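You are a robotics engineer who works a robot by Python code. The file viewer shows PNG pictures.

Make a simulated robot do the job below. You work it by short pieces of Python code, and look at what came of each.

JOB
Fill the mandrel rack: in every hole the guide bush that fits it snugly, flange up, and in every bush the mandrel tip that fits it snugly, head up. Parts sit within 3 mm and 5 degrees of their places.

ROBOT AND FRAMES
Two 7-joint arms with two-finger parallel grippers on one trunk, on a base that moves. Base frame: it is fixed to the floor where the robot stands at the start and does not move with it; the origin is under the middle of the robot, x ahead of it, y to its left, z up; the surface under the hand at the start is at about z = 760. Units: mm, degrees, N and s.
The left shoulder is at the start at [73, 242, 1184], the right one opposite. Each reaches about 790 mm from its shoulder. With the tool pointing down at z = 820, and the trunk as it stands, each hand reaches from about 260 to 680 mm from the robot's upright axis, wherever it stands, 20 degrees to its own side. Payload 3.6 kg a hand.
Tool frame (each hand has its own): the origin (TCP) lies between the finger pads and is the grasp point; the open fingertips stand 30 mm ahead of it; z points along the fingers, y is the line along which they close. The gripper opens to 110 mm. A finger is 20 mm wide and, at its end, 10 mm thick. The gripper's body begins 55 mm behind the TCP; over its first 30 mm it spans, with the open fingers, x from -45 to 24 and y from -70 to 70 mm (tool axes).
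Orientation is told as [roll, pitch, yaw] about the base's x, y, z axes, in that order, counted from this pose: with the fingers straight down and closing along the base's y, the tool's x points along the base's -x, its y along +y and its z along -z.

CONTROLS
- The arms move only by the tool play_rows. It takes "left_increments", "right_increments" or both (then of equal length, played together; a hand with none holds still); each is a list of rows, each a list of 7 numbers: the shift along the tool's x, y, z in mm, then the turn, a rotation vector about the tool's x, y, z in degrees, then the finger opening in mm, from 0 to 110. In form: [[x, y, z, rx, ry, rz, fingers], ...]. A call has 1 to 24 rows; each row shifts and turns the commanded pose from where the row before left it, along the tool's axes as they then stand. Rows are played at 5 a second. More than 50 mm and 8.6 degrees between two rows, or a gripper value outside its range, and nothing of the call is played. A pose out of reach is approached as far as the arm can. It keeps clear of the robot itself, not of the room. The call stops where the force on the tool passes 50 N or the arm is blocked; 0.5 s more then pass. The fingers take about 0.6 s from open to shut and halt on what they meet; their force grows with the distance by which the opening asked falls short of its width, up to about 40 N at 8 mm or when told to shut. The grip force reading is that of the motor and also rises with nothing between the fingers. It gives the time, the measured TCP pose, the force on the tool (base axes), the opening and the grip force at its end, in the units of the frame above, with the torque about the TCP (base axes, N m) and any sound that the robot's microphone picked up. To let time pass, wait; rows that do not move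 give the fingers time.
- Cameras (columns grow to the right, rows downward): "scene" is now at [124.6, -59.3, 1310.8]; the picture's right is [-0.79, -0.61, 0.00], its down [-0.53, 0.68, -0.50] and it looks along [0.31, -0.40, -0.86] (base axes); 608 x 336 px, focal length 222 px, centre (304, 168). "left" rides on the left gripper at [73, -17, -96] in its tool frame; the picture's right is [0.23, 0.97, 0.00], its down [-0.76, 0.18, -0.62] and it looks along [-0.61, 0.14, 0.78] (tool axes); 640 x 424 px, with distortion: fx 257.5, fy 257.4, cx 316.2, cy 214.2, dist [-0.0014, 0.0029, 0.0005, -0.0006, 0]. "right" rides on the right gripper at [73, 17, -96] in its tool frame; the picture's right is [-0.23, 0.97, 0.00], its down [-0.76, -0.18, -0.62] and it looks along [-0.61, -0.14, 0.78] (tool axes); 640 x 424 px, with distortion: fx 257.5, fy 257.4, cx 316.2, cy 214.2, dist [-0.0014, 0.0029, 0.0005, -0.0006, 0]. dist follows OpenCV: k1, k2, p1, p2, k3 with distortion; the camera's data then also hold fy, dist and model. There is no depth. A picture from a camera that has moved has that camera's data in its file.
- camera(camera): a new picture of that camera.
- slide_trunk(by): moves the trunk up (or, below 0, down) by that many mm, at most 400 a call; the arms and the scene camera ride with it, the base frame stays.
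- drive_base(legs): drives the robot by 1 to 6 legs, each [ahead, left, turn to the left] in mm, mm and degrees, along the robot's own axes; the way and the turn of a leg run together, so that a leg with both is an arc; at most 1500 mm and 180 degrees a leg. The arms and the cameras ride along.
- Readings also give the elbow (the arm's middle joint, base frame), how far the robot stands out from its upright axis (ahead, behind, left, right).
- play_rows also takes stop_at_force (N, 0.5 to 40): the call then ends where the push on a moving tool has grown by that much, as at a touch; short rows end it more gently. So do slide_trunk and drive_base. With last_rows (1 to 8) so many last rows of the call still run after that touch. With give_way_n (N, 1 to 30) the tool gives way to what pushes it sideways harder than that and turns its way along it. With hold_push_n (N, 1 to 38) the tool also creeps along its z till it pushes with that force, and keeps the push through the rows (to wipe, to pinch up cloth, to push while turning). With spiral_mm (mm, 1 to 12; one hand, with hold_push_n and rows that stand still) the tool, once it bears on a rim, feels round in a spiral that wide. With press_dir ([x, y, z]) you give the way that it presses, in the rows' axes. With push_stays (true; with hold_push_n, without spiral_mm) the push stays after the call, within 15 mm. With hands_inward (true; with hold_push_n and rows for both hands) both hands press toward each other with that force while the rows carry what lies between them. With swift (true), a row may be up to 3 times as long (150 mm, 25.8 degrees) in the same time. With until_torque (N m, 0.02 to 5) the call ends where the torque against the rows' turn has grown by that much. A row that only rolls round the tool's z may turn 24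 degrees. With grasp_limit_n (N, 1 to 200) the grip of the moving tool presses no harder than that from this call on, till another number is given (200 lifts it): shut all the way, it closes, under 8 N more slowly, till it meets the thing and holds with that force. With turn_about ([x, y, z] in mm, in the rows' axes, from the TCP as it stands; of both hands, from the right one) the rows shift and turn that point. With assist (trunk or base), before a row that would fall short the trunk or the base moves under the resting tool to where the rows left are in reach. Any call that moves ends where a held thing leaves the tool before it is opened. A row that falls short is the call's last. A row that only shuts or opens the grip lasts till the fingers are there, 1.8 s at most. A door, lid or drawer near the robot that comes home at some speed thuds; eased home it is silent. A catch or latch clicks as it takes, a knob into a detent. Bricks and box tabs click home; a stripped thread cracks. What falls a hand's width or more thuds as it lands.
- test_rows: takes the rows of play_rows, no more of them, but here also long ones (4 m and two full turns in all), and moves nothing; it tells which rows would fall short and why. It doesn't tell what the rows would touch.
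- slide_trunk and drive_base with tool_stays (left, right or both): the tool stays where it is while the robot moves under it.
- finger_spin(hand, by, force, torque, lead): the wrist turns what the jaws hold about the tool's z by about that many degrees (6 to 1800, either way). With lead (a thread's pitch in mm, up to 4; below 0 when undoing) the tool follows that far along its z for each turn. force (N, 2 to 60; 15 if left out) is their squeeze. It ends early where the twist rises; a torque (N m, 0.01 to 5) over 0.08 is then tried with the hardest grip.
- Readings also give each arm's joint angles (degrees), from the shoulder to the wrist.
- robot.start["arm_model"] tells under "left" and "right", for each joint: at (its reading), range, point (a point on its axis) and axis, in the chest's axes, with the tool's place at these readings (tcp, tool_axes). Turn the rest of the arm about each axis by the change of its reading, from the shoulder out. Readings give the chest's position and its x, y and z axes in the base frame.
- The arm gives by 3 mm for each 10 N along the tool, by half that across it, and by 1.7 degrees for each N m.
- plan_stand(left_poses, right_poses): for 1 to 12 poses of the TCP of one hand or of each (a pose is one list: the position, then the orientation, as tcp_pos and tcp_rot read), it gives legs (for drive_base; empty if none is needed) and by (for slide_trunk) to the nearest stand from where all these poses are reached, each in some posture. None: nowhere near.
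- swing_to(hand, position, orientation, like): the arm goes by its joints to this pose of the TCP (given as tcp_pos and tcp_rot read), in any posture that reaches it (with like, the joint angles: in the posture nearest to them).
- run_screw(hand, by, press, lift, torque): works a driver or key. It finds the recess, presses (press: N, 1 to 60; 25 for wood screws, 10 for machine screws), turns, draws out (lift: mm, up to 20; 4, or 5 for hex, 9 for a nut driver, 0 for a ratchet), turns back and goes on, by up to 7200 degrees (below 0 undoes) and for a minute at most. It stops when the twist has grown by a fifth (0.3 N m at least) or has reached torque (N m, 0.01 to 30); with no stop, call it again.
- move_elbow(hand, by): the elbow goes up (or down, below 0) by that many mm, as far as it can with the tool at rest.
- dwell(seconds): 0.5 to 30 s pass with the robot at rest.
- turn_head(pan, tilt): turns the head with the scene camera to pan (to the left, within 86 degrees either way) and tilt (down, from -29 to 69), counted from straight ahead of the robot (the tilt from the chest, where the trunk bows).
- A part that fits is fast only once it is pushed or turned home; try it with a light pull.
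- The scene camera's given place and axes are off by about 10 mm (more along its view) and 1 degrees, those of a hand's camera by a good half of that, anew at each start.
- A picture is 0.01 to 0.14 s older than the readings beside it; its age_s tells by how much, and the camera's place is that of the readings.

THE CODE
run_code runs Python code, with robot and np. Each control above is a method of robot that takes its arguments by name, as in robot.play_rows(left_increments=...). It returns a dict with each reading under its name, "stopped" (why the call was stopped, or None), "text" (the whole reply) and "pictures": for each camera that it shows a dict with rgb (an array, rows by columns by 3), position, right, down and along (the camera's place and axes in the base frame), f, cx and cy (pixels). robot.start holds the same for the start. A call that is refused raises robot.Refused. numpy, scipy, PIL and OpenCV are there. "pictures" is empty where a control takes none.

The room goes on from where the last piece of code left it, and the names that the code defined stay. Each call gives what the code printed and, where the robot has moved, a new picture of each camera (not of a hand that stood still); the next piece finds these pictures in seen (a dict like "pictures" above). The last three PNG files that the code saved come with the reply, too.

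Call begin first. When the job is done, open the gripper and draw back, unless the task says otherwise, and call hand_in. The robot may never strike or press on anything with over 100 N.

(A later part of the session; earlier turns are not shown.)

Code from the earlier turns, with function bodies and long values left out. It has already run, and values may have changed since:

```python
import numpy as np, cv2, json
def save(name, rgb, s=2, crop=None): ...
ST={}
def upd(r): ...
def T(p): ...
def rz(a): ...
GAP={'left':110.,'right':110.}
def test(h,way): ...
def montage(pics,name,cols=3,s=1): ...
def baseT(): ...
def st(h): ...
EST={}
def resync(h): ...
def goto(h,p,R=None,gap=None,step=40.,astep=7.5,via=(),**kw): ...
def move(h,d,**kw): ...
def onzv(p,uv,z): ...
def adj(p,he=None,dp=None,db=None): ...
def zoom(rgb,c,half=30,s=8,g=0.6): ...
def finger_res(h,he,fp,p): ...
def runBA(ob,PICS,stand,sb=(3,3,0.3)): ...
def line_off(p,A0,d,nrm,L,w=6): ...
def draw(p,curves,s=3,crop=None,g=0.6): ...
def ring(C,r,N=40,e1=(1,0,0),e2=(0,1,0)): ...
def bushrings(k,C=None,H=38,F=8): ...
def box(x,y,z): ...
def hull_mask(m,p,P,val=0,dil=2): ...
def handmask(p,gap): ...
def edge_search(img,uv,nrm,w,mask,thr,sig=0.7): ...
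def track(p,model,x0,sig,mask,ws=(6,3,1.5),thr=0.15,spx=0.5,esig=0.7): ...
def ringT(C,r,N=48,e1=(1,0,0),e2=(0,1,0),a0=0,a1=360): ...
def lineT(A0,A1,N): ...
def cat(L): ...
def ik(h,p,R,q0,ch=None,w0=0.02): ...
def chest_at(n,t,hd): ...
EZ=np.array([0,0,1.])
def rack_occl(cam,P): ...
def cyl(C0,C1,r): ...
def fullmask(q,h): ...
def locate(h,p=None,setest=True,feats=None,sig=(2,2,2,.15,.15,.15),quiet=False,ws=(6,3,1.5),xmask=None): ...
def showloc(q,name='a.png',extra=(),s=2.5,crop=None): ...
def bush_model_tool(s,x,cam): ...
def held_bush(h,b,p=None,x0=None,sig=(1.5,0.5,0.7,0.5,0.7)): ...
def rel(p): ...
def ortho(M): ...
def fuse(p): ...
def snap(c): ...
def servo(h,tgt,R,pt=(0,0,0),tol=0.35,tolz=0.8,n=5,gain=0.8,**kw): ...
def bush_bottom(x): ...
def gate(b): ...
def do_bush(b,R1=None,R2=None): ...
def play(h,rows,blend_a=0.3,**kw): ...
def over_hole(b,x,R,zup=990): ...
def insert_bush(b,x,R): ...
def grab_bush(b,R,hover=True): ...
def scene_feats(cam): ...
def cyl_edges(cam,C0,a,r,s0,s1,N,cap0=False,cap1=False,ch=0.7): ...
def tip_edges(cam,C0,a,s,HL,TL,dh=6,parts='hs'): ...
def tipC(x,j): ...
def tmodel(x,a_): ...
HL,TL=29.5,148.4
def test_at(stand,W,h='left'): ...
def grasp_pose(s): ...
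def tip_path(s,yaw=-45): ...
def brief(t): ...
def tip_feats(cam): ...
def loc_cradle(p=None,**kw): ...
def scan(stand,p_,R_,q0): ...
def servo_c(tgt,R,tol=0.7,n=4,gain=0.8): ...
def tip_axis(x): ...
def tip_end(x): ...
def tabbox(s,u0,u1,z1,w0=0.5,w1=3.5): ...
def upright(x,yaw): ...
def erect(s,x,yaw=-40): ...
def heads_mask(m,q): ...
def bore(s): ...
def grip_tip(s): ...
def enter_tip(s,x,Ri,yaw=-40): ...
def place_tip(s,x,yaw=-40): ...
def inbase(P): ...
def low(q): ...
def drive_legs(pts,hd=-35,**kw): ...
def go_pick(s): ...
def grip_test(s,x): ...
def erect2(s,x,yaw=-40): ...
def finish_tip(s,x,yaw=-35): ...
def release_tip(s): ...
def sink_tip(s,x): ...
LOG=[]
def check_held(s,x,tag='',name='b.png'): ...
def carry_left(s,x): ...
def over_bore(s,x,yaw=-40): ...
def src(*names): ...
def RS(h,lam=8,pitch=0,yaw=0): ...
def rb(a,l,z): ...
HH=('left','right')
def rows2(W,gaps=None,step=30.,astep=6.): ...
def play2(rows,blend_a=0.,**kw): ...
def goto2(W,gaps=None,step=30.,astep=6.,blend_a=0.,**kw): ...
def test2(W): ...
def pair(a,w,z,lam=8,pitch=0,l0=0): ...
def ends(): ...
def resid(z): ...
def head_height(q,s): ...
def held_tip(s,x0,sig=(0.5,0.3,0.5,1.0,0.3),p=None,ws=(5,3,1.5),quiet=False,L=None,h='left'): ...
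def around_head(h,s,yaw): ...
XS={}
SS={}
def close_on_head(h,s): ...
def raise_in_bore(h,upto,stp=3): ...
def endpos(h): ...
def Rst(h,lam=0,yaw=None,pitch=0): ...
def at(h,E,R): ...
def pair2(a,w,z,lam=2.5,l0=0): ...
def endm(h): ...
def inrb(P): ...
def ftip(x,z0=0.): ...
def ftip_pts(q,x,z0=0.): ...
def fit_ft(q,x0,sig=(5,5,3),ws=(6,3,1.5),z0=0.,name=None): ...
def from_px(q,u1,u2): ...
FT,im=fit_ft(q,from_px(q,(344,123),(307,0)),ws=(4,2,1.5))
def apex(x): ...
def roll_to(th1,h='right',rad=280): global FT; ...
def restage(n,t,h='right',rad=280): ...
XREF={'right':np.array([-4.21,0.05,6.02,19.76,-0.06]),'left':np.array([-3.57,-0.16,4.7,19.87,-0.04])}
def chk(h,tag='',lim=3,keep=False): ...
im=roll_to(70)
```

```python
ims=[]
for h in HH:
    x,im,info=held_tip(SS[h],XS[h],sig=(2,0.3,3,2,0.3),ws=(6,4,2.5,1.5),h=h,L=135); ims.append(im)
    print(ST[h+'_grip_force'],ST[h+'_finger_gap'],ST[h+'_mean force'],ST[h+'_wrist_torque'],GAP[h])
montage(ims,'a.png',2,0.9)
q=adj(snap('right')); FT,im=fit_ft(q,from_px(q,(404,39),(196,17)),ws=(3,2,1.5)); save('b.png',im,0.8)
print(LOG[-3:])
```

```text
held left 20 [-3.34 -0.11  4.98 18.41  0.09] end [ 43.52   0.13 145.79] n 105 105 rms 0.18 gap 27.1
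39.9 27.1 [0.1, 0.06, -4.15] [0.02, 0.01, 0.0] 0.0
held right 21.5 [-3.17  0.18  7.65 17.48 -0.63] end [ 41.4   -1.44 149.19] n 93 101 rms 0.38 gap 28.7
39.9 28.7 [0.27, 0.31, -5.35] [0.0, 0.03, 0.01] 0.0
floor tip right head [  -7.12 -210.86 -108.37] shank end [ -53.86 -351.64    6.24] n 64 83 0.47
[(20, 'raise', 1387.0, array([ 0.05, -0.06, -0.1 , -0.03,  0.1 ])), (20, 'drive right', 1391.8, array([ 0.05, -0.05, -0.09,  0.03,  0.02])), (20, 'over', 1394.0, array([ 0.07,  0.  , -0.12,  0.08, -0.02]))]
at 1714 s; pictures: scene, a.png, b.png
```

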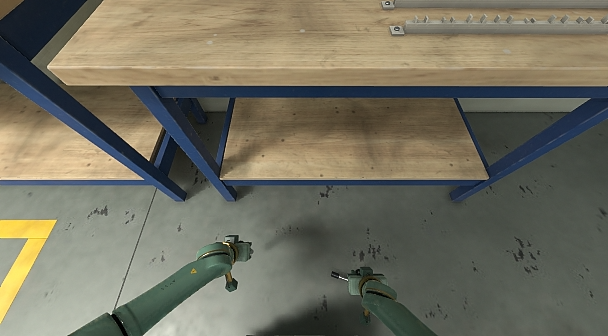

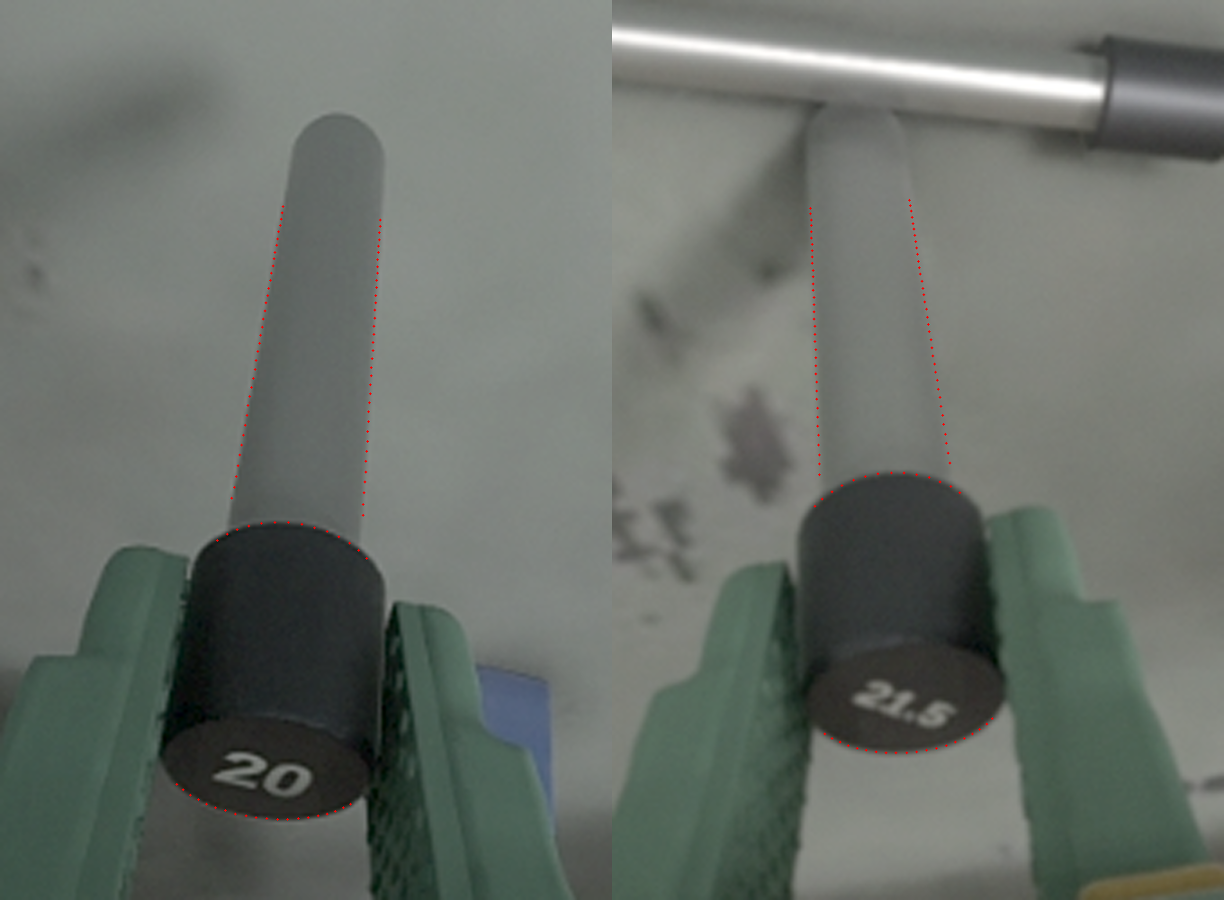

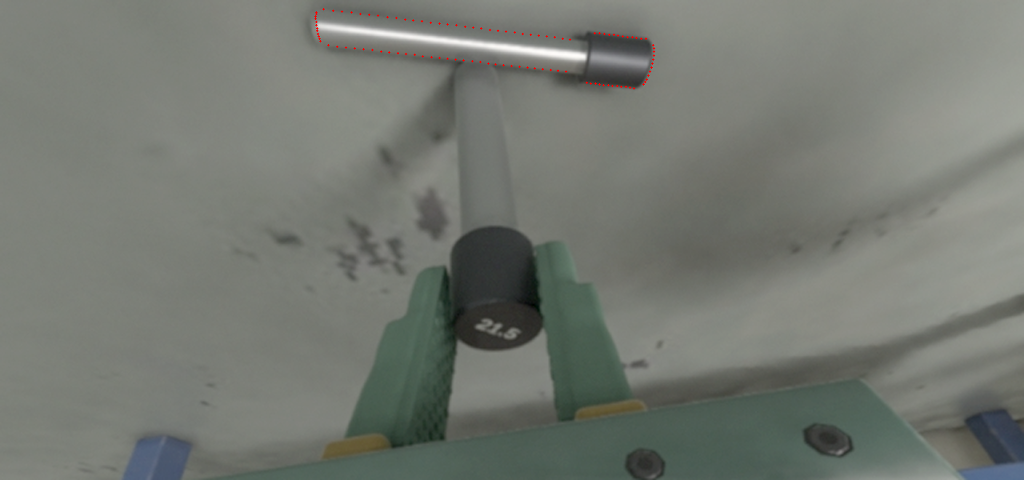

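```python
XS['right']=np.array([-3.5,0.1,7.8,19.76,-0.06])
h='right'; d=rz(FT[2]+90)@np.array([1.,0,0]); print('ahead dir',d)
r=move(h,10*d,step=3,stop_at_force=4); r=move(h,[0,0,50],step=4,stop_at_force=8)
C,a=ftip(FT); M=C+TL/2*a; hd=FT[2]+90; Sd=M[:2]-425*d[:2]; print(Sd,hd)
drive_legs([tuple(Sd)],hd)
goto2(pair2(425,160,55,0),step=12,blend_a=0.4)
for h in HH: chk(h,'stand')
print('tip in robot frame',inrb(C),inrb(C+TL*a))
for z in (3,-6,-14):
    print(z,brief(test2([pair2(425,110,20),pair2(425,77,z)])))
```

```text
ahead dir [ 0.95 -0.32  0.  ]
[-433.84 -147.33] -18.36650190641342
base [-436.84 -142.74  -19.1 ]
  chk left stand t 1723.8 d [-0.36  0.04  0.72 -0.03  0.03] n 115 gap 27.1
  chk right stand t 1724.3 d [-0.42 -0.03  0.14  0.04 -0.07] n 112 gap 28.7
tip in robot frame [428.55  75.42  10.6 ] [430.19 -72.91   6.24]
3 ok
-6 ok
-14 ok
at 1724 s; pictures: scene, right, left
```

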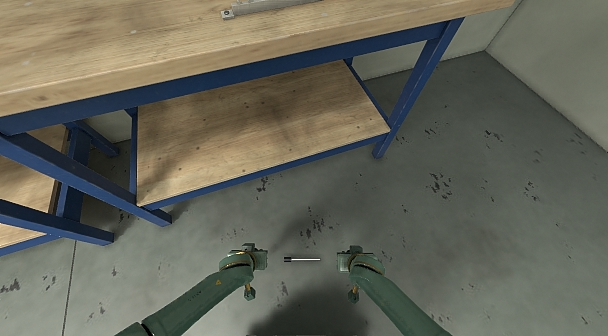

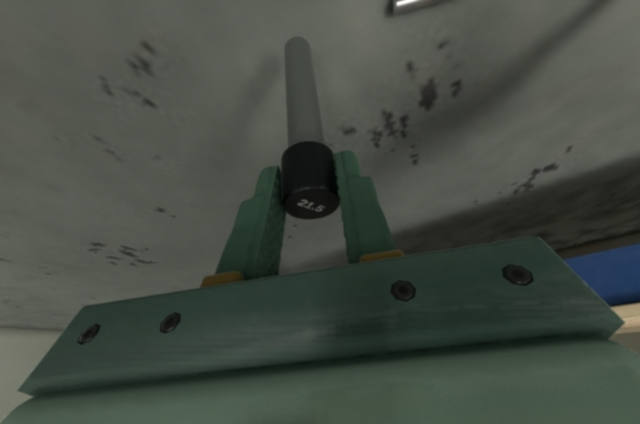

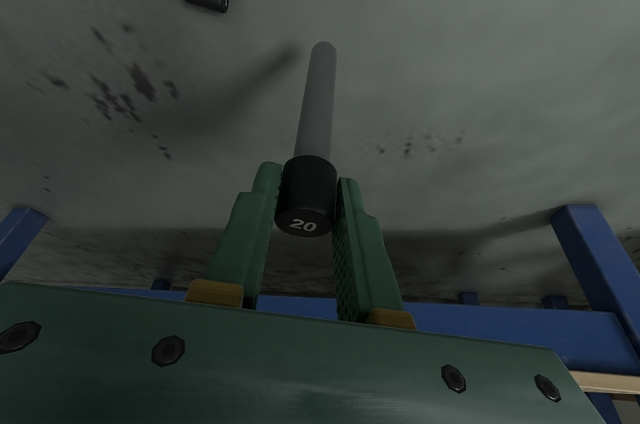

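```python
def reseat(h,zt=-1.0):
    R=Rst(h,0); E=endpos(h)
    goto(h,*at(h,[E[0],E[1],10],R),step=8,blend_a=0.5)
    r=move(h,[0,0,-14],step=1.5,stop_at_force=4); assert r['stopped']
    print('touch',endm(h),ST[h+'_ft_force'])
    play(h,[[0,0,0,0,0,0,0]]*3,blend_a=0,grasp_limit_n=3); print('grip',ST[h+'_grip_force'],ST[h+'_finger_gap'],ST[h+'_ft_force'])
    D=(XS[h][2]-zt)/0.94
    r=move(h,[0,0,-D-1.5],step=1.0,stop_at_force=16); upd(robot.dwell(seconds=0.5)); print('pushed',endm(h),ST[h+'_mean force'],'grip',ST[h+'_grip_force'])
    slid=1.6-endm(h)[2]
    play(h,[[0,0,0,0,0,0,0]]*4,blend_a=0,grasp_limit_n=200); print('grip',ST[h+'_grip_force'],ST[h+'_finger_gap'],ST[h+'_ft_force'])
    assert ST[h+'_grip_force']>35
    move(h,[0,0,25],step=3,stop_at_force=25)
    x0=XS[h].copy(); x0[:3]-=slid*tip_axis(x0)
    x,im,info=held_tip(SS[h],x0,sig=(1,0.3,2,1,0.3),ws=(6,4,2.5,1.5),h=h); XS[h]=x
    return im
im=reseat('right'); save('a.png',im,0.8)
```

```text
STOPPED right stopped in row 9 (right hand): the force on the tool changed by as much as was asked; the commanded pose now lies on the row's line, as far along as the tool got
touch [ -89.43 -432.93    1.64] [0.3, 0.6, -3.8]
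grip 5.4 29.4 [-0.4, 0.0, -4.7]
STOPPED right stopped in row 9 (right hand): the force on the tool changed by as much as was asked; the commanded pose now lies on the row's line, as far along as the tool got
pushed [ -88.97 -433.08   -2.56] [-0.13, -0.01, -4.71] grip 5.9
grip 39.4 28.9 [-0.5, 0.2, -5.2]
held right 21.5 [-4.71  0.08  3.08 19.34  0.02] end [ 44.45   0.12 143.1 ] n 86 107 rms 0.47 gap 29.1
at 1735 s; pictures: scene, right, a.png
```

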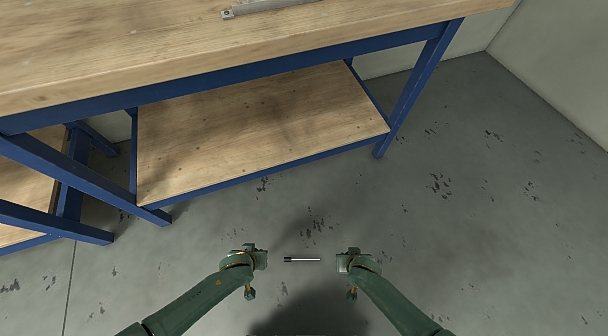

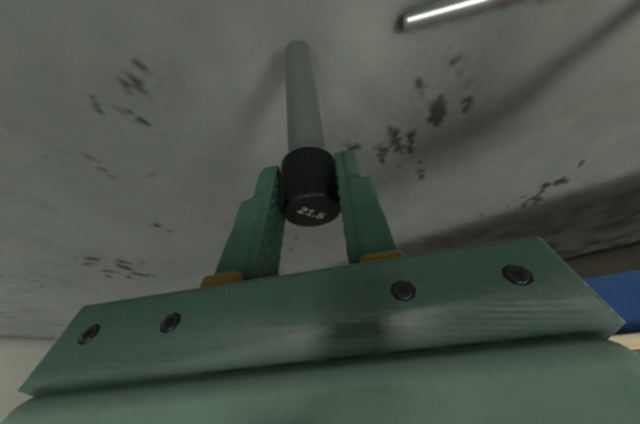

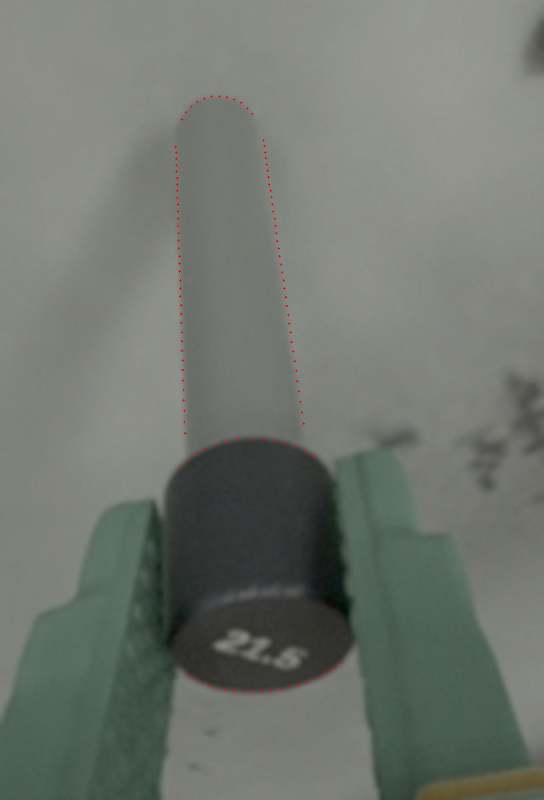

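```python
def reseat(h,zt=-1.0):
    R=Rst(h,0); E=endpos(h)
    goto(h,*at(h,[E[0],E[1],10],R),step=8,blend_a=0.5)
    r=move(h,[0,0,-14],step=1.5,stop_at_force=4); assert r['stopped']
    z0=endm(h)[2]; print('touch',endm(h),ST[h+'_ft_force'])
    play(h,[[0,0,0,0,0,0,0]]*3,blend_a=0,grasp_limit_n=3); print('grip',ST[h+'_grip_force'],ST[h+'_finger_gap'],ST[h+'_ft_force'])
    D=(XS[h][2]-zt)/0.94
    r=move(h,[0,0,-D-4.5],step=1.0,stop_at_force=22); upd(robot.dwell(seconds=0.5)); print('pushed',endm(h),ST[h+'_mean force'],'grip',ST[h+'_grip_force'])
    slid=z0-endm(h)[2]
    F=ST[h+'_mean force'][2]
    if F>0: move(h,[0,0,0.3*F],step=1.0)
    play(h,[[0,0,0,0,0,0,0]]*4,blend_a=0,grasp_limit_n=200); print('grip',ST[h+'_grip_force'],ST[h+'_finger_gap'],ST[h+'_ft_force'])
    assert ST[h+'_grip_force']>35
    move(h,[0,0,25],step=3,stop_at_force=30); resync(h)
    x0=XS[h].copy(); x0[:3]-=slid*tip_axis(x0)
    x,im,info=held_tip(SS[h],x0,sig=(1,0.3,2,1,0.3),ws=(6,4,2.5,1.5),h=h); XS[h]=x
    return im
ims=[reseat('right'),reseat('left')]; montage(ims,'a.png',2,0.8)
```

```text
STOPPED right stopped in row 9 (right hand): the force on the tool changed by as much as was asked; the commanded pose now lies on the row's line, as far along as the tool got
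touch [ -90.63 -434.73    0.57] [-0.2, 0.3, -4.8]
grip 5.1 29.0 [0.1, 0.6, -4.2]
  off right [1.96 1.01 4.54]
pushed [ -88.48 -434.44   -3.82] [-1.27, -1.06, 4.21] grip 4.5
grip 38.9 28.9 [-0.3, -0.1, -2.3]
  off right [-1.53  1.65 -5.26]
held right 21.5 [-6.1   0.06 -2.25 18.99  0.  ] end [ 42.18   0.07 138.08] n 90 107 rms 0.46 gap 28.9
STOPPED left stopped in row 9 (left hand): the force on the tool changed by as much as was asked; the commanded pose now lies on the row's line, as far along as the tool got
touch [  19.07 -130.94    0.81] [-0.7, -0.7, -3.3]
grip 5.8 27.6 [0.1, 0.1, -4.5]
  off left [-1.54 -1.81  4.46]
pushed [  17.7  -132.27   -5.29] [0.12, 0.6, 4.95] grip 6.0
grip 39.6 27.5 [0.2, 0.1, 2.9]
held left 20 [-5.64 -0.1  -1.1  19.77  0.04] end [ 44.56   0.   138.55] n 113 117 rms 0.31 gap 27.5
at 1758 s; pictures: scene, right, left, a.png
```

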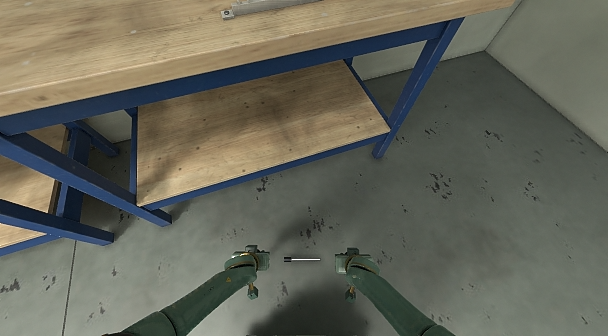

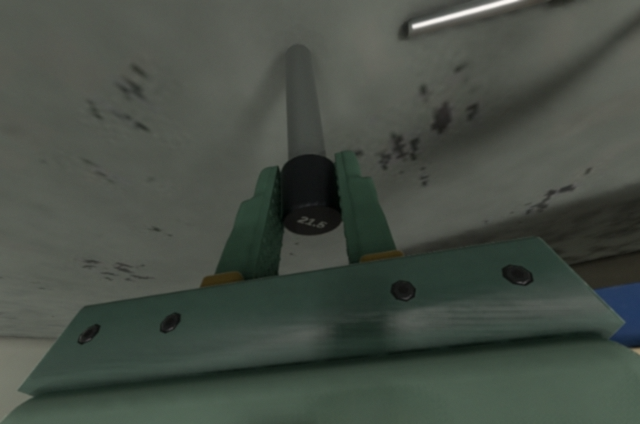

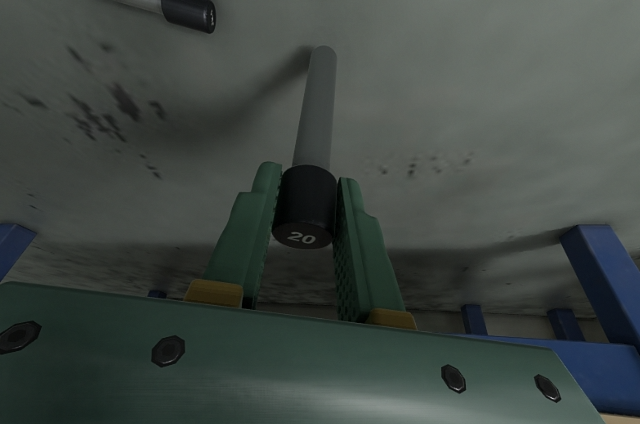

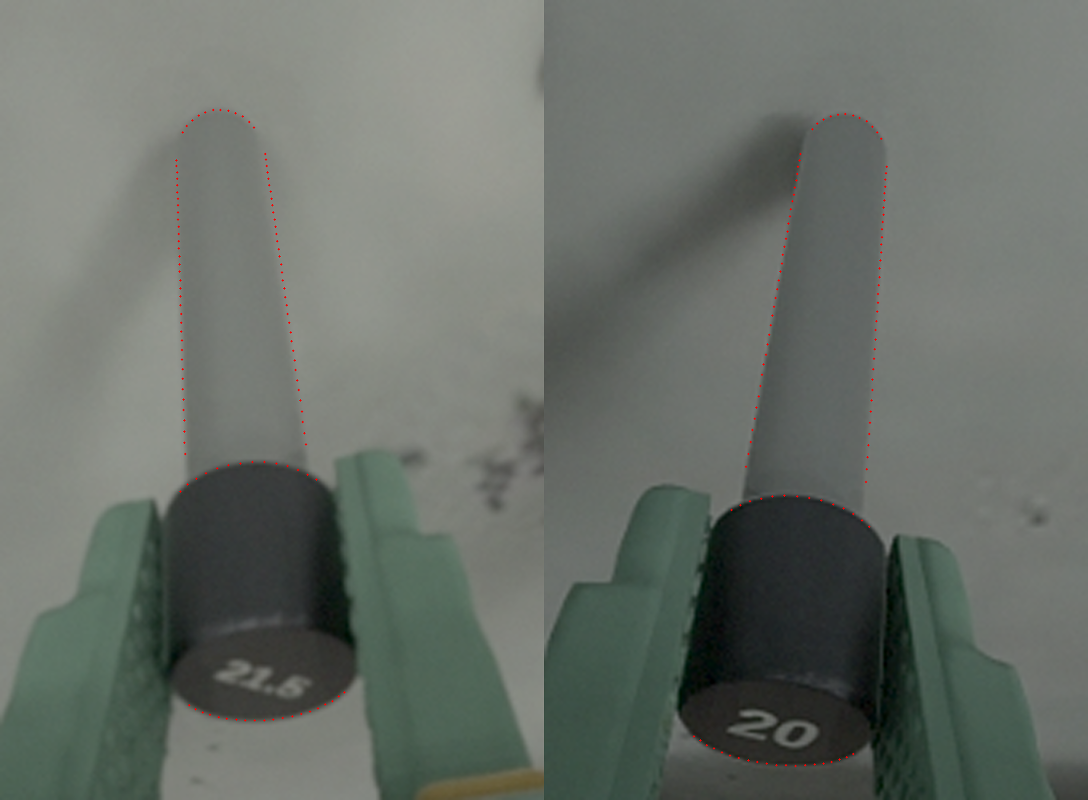

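```python
LAM=2.5
YAW=FT[2]+90
def meas(h,name=None):
    q=adj(snap(h)); m=fullmask(q,h)
    x,info=track(q,lambda x:(q,)+ftip_pts(q,x),FTH.get(h,FT),(4,4,1.5),m,ws=(5,3,1.5),thr=0.08,esig=0.8 if h=='left' else 1.0)
    FTH[h]=x; C,a=ftip(x); E=q['tcp']+q['R']@tip_end(XS[h]); u=np.array([a[0],a[1],0]); u/=np.linalg.norm(u); f=np.cross(EZ,u)
    gap=(-(E-C)@u if h=='left' else (E-C-TL*a)@u)-SS[h]/2; off=(E-C)@f
    print(' ',h,'tip',x,'n',info['n'],'/',info.get('N'),'gap %.1f off(ahead) %.1f z %.1f'%(gap,off,E[2]))
    im=draw(q,[ftip_pts(q,x)[0],ring(E,SS[h]/2)],4,(150,0,350,90) if h=='left' else (270,0,470,90))
    return gap,off,E[2],u,f,im
FTH={}
C,a=ftip(FT); u=np.array([a[0],a[1],0])
def pp(g,z): return {'left':at('left',[*(C-u*(10+g))[:2],z],Rst('left',LAM,YAW)),'right':at('right',[*(C+TL*a+u*(10.75+g))[:2],z],Rst('right',LAM,YAW))}
goto2([pp(25,22),pp(12,12)],step=6,blend_a=0.4); goto2(pp(10,6),step=2,stop_at_force=3)
upd(robot.dwell(seconds=0.6))
M_={h:meas(h) for h in HH}; montage([M_[h][-1] for h in HH],'a.png',1,1.4)
```

```text
left tip [  -7.75 -212.99 -108.23] n 60 / 63 gap 12.3 off(ahead) 0.7 z 6.2
  right tip [  -8.12 -210.59 -106.64] n 29 / 34 gap 11.2 off(ahead) -3.5 z 6.5
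at 1763 s; pictures: scene, right, left, a.png
```

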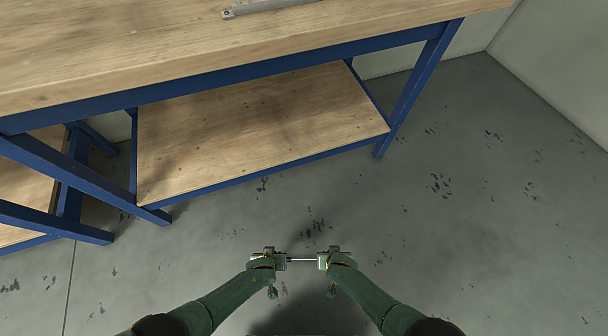

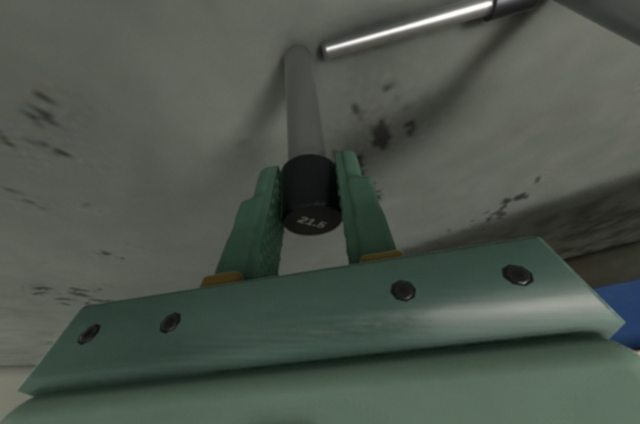

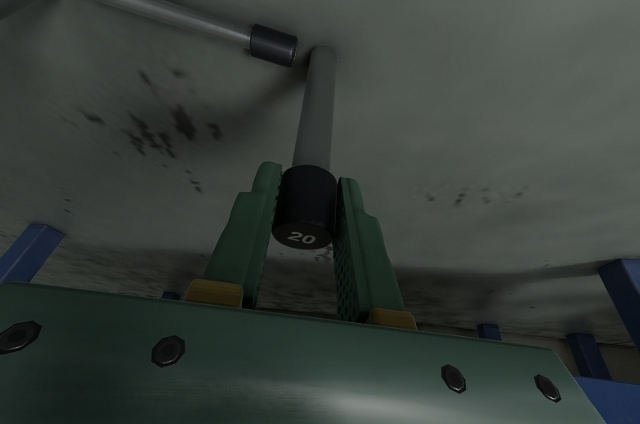

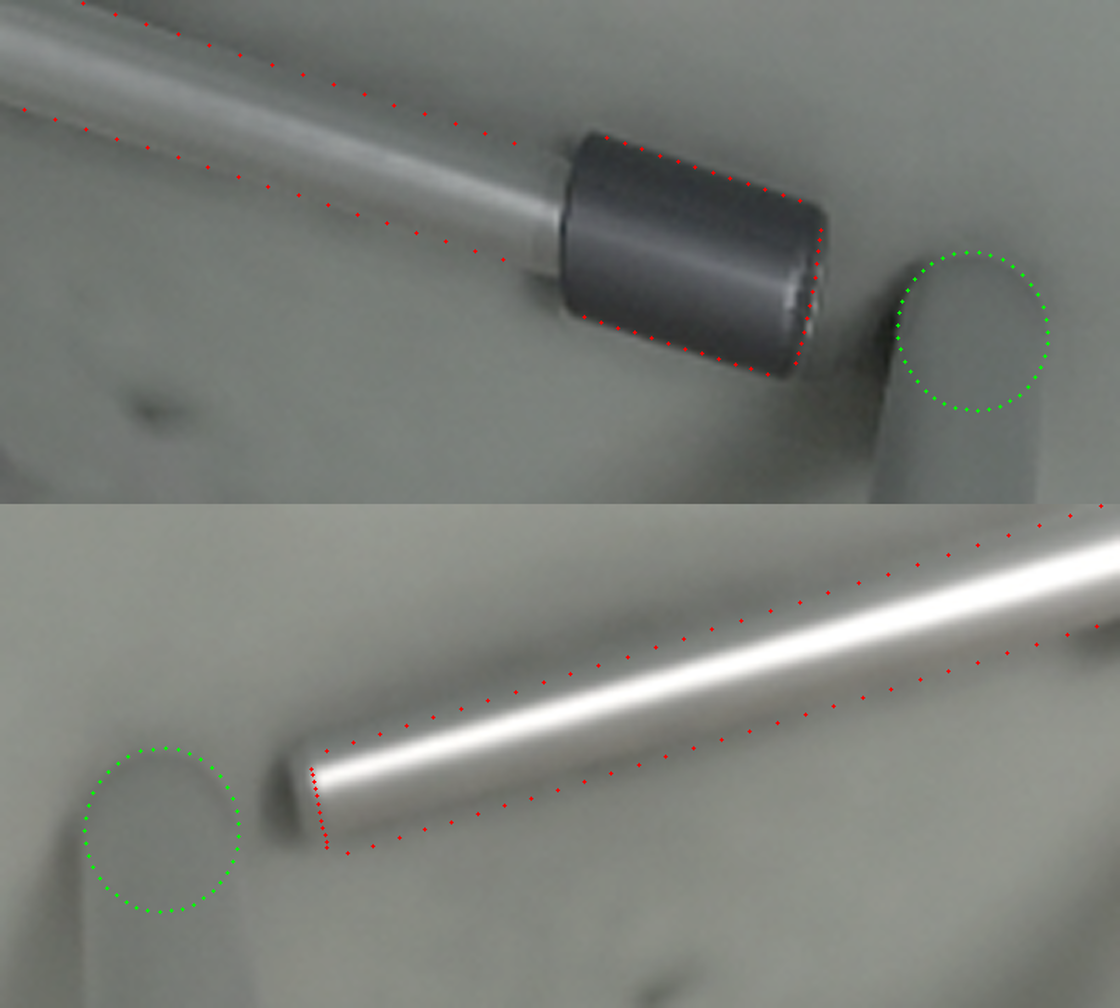

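```python
def stretch(p,lo=55,hi=130):
    q=dict(p); q['rgb']=np.clip((p['rgb'].astype(float)-lo)*255/(hi-lo),0,255).astype(np.uint8); return q
q=adj(snap('right')); E=q['tcp']+q['R']@tip_end(XS['right'])
print(q['rgb'][30:70:3,340].tolist())
im1=draw(stretch(q,50,140),[],10,(275,20,375,80),g=1)
im2=draw(stretch(q,50,140),[ftip_pts(q,FT)[0],ring(E,10.75)],10,(275,20,375,80),g=1)
montage([im1,im2],'a.png',1)
```

```text
[[79, 81, 76], [71, 72, 68], [66, 67, 62], [73, 77, 73], [115, 118, 113], [255, 255, 255], [134, 135, 129], [87, 87, 82], [76, 75, 69], [67, 69, 63], [79, 81, 74], [88, 91, 85], [93, 95, 88], [93, 96, 88]]
at 1763 s; pictures: a.png
```

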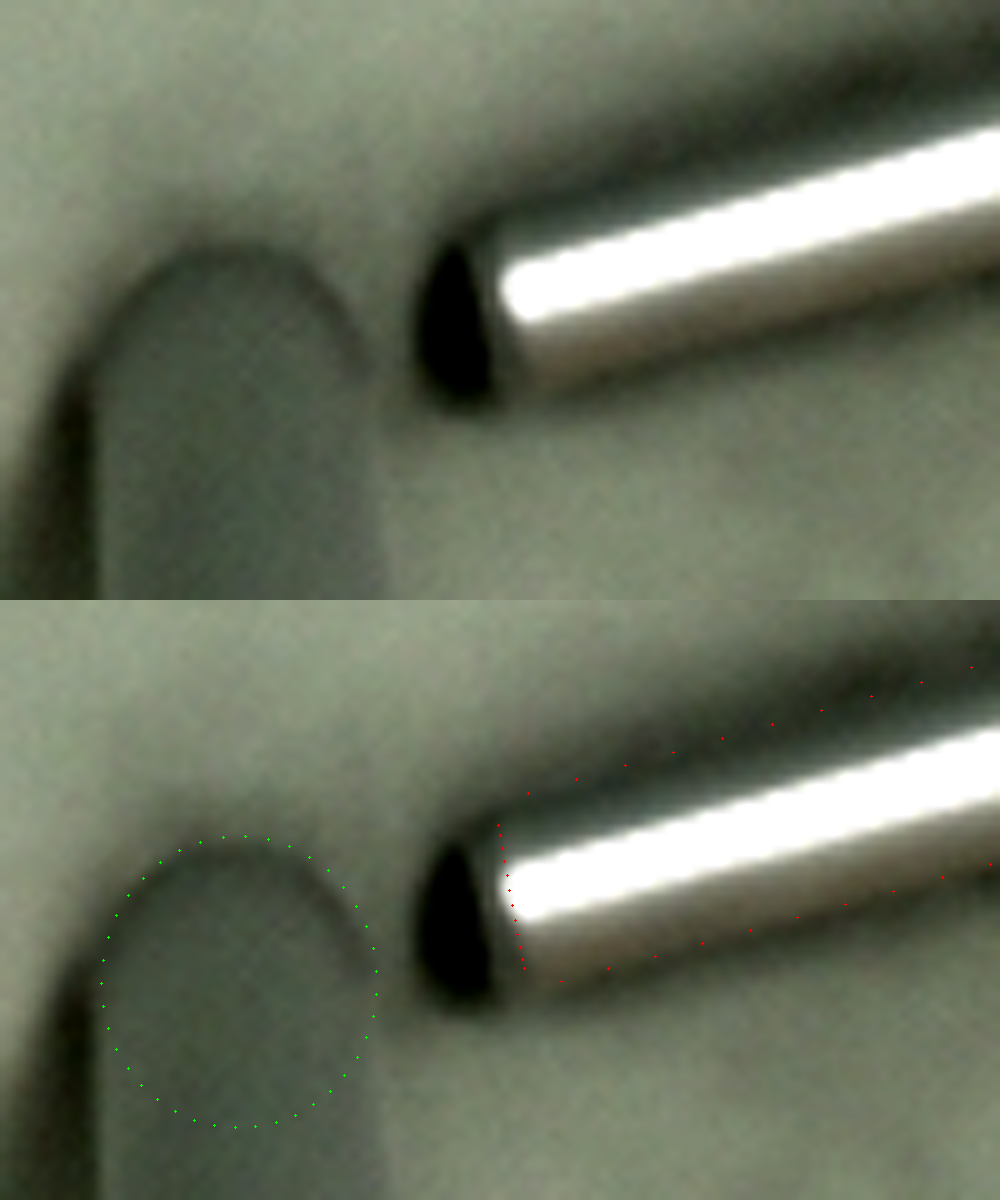

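```python
f=np.cross(EZ,u/np.linalg.norm(u)); U=u/np.linalg.norm(u); print(U,f)
def move2(dl,dr,**kw): return goto2({'left':(EST['left'][0]+np.array(dl,float),EST['left'][1]),'right':(EST['right'][0]+np.array(dr,float),EST['right'][1])},**kw)
move2(8*U-0.7*f,-6*U+1.3*f,step=1.5,stop_at_force=3)
for h in HH:
    r=move(h,[0,0,-9],step=1.0,stop_at_force=2.5); upd(robot.dwell(seconds=0.6)); print(h,endm(h),ST[h+'_mean force'])
move2([0,0,0.8],[0,0,0.8],step=1)
upd(robot.dwell(seconds=0.6)); print(ST['left_mean force'],ST['right_mean force'])
def views(name='a.png'):
    ims=[]
    for h in HH:
        q=adj(snap(h)); E=q['tcp']+q['R']@tip_end(XS[h])
        ims.append(draw(stretch(q,*((15,110) if h=='left' else (45,150))),[ring(E,SS[h]/2,24)],8,(240,5,350,85) if h=='left' else (270,5,380,85),g=1))
    montage(ims,name,2); return ims
FTH['right']=FT.copy(); M_={'left':meas('left')}; print(endm('right'),(endm('right')-C)@f,(endm('right')-C-TL*a)@U-10.75); views();
```

```text
[-0.32 -0.95  0.  ] [ 0.95 -0.32  0.  ]
STOPPED left stopped in row 8 (left hand): the force on the tool changed by as much as was asked; the commanded pose now lies on the row's line, as far along as the tool got
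left [  -2.89 -199.81    2.43] [-0.06, 0.12, -4.07]
STOPPED right stopped in row 9 (right hand): the force on the tool changed by as much as was asked; the commanded pose now lies on the row's line, as far along as the tool got
right [ -57.95 -366.1     2.44] [-0.37, 0.34, -4.76]
[0.12, 0.05, -4.29] [-0.39, 0.16, -5.24]
  left tip [  -7.92 -212.53 -108.07] n 57 / 59 gap 4.0 off(ahead) 0.6 z 4.6
[ -57.87 -366.34    2.16] 0.8304997090789628 4.471905962320532
at 1771 s; pictures: scene, right, left, a.png
```

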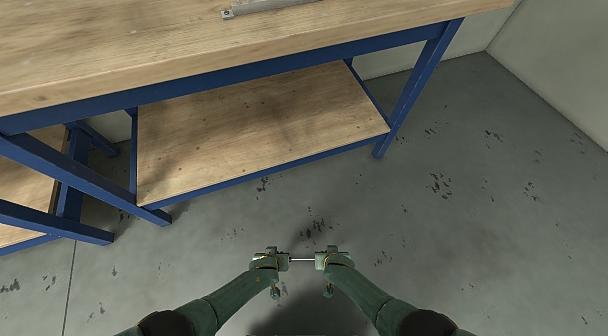

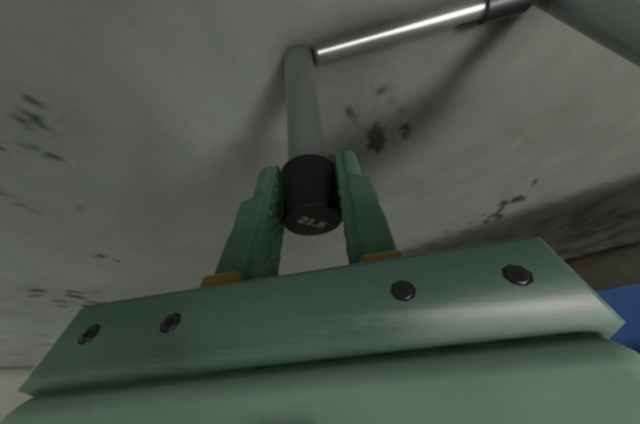

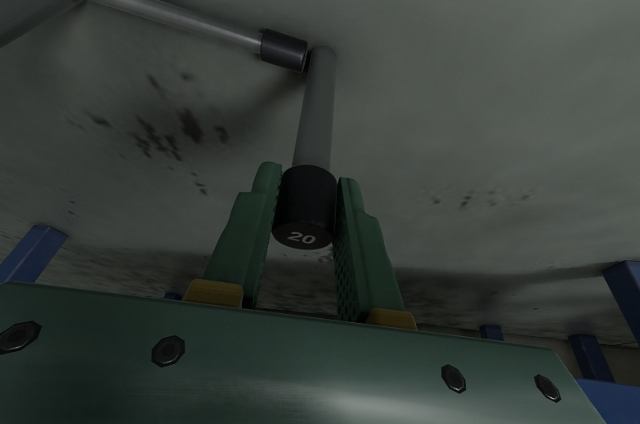

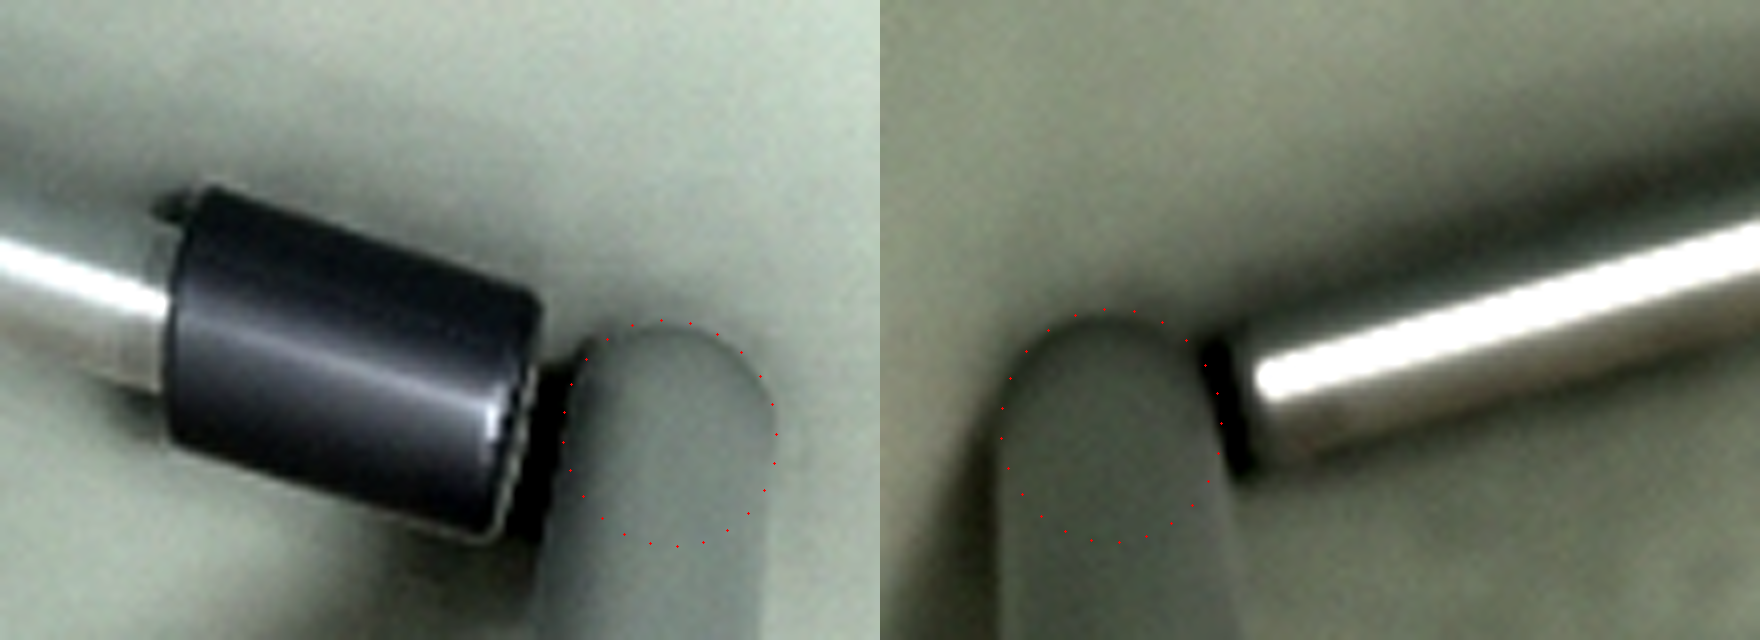

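```python
def forces(tag='',dw=0.6):
    upd(robot.dwell(seconds=dw)); hd=baseT()[2]; out={}
    for h in HH:
        out[h]=rz(-hd)@T(ST[h+'_mean force'])
    print(tag,'t',ST['clock'],'FL',out['left'],'FR',out['right'],'gaps',ST['left_finger_gap'],ST['right_finger_gap'],'ends',inrb(endm('left')).round(1),inrb(endm('right')).round(1))
    return 0.5*(out['left'][1]-out['right'][1]),out
move2(3.5*U,-2.5*U,step=0.7); N,o=forces('touch')
for i in range(8):
    if N>5.5: break
    move2(1.2*U,-1.2*U,step=0.4); N,o=forces(i)
views();
for h in HH: print(st(h))
```

```text
touch t 1773.3 FL [ 0.23  0.8  -4.35] FR [-0.32 -0.5  -4.85] gaps 27.5 28.9 ends [428.8  84.3   5.1] [430.2 -84.5   3.3]
0 t 1774.7 FL [ 0.09  2.88 -5.13] FR [ 0.31 -2.08 -5.32] gaps 27.5 28.9 ends [427.3  84.4   4.4] [432.6 -84.3   4.6]
1 t 1776.2 FL [-0.17  2.98 -3.46] FR [ 0.48 -3.62 -4.49] gaps 27.5 28.9 ends [428.1  85.5   3.4] [432.1 -85.7   4.4]
2 t 1777.7 FL [ 0.04  3.51 -5.52] FR [ 0.01 -4.15 -3.98] gaps 27.5 28.9 ends [428.3  85.4   3.7] [432.1 -85.5   4.3]
3 t 1779.2 FL [-0.02  4.74 -4.46] FR [ 0.06 -4.85 -4.84] gaps 27.5 28.9 ends [427.   84.9   4.5] [432.2 -85.9   3.6]
4 t 1780.7 FL [-0.21  5.76 -4.82] FR [ 0.13 -5.2  -4.07] gaps 27.3 28.9 ends [428.1  83.4   4.4] [431.4 -86.2   3.5]
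5 t 1782.3 FL [ 0.14  6.22 -4.93] FR [ 0.2  -6.46 -4.74] gaps 27.2 28.9 ends [427.3  84.    4.1] [431.4 -83.6   3.6]
[  -9.9  -198.14  149.5    -1.1   -20.    -17.9 ]
[ -61.38 -362.49  147.9     0.8   -18.9   -18.7 ]
at 1782 s; pictures: scene, right, left, a.png
```

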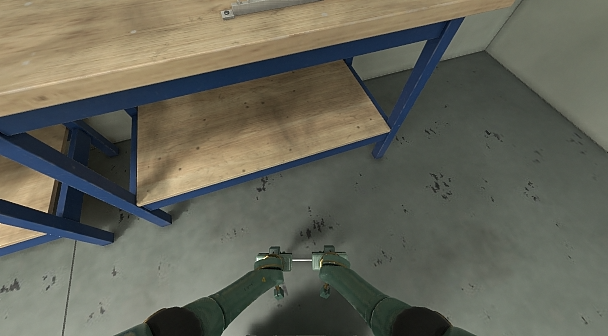

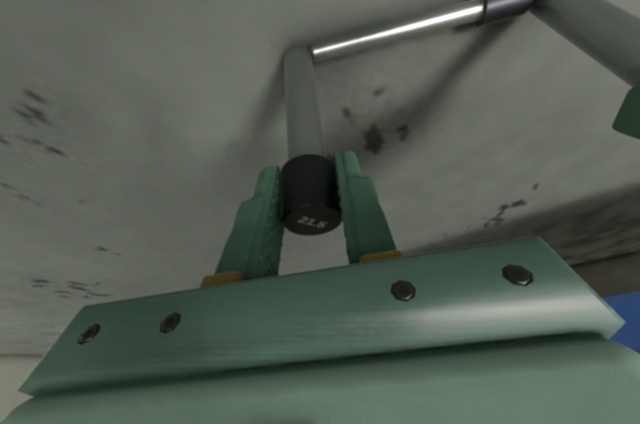

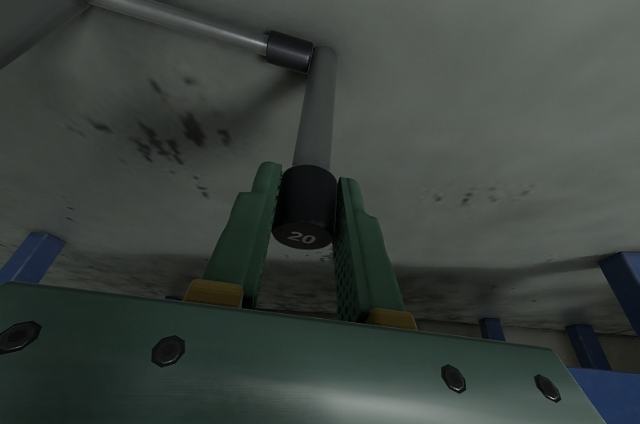

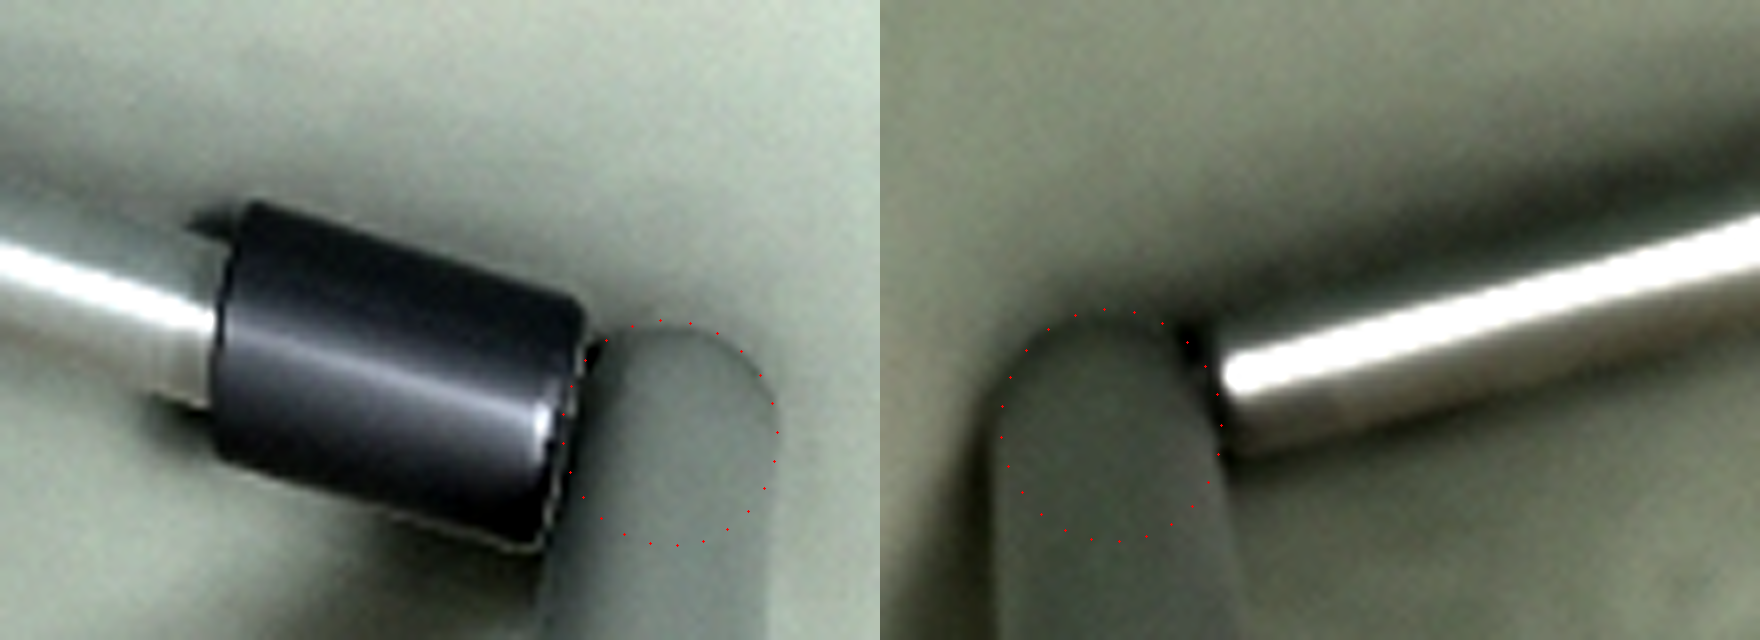

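```python
move2([0,0,15],[0,0,15],step=1.0); N,o=forces('lift',1.0)
A=views('a.png'); N,o=forces('wait',10.0); Bv=views('b.png'); montage(A+Bv,'a.png',2)
import os; os.remove('b.png')
```

```text
lift t 1786.5 FL [-0.36  5.87 -5.57] FR [-0.14 -5.69 -5.6 ] gaps 27.5 28.9 ends [427.   83.5  18.7] [429.2 -85.   19. ]
wait t 1796.5 FL [-0.06  5.79 -5.26] FR [ 0.04 -5.89 -5.78] gaps 27.5 28.9 ends [426.9  83.1  18.8] [428.9 -84.9  18.9]
at 1797 s; pictures: scene, right, left, a.png
```

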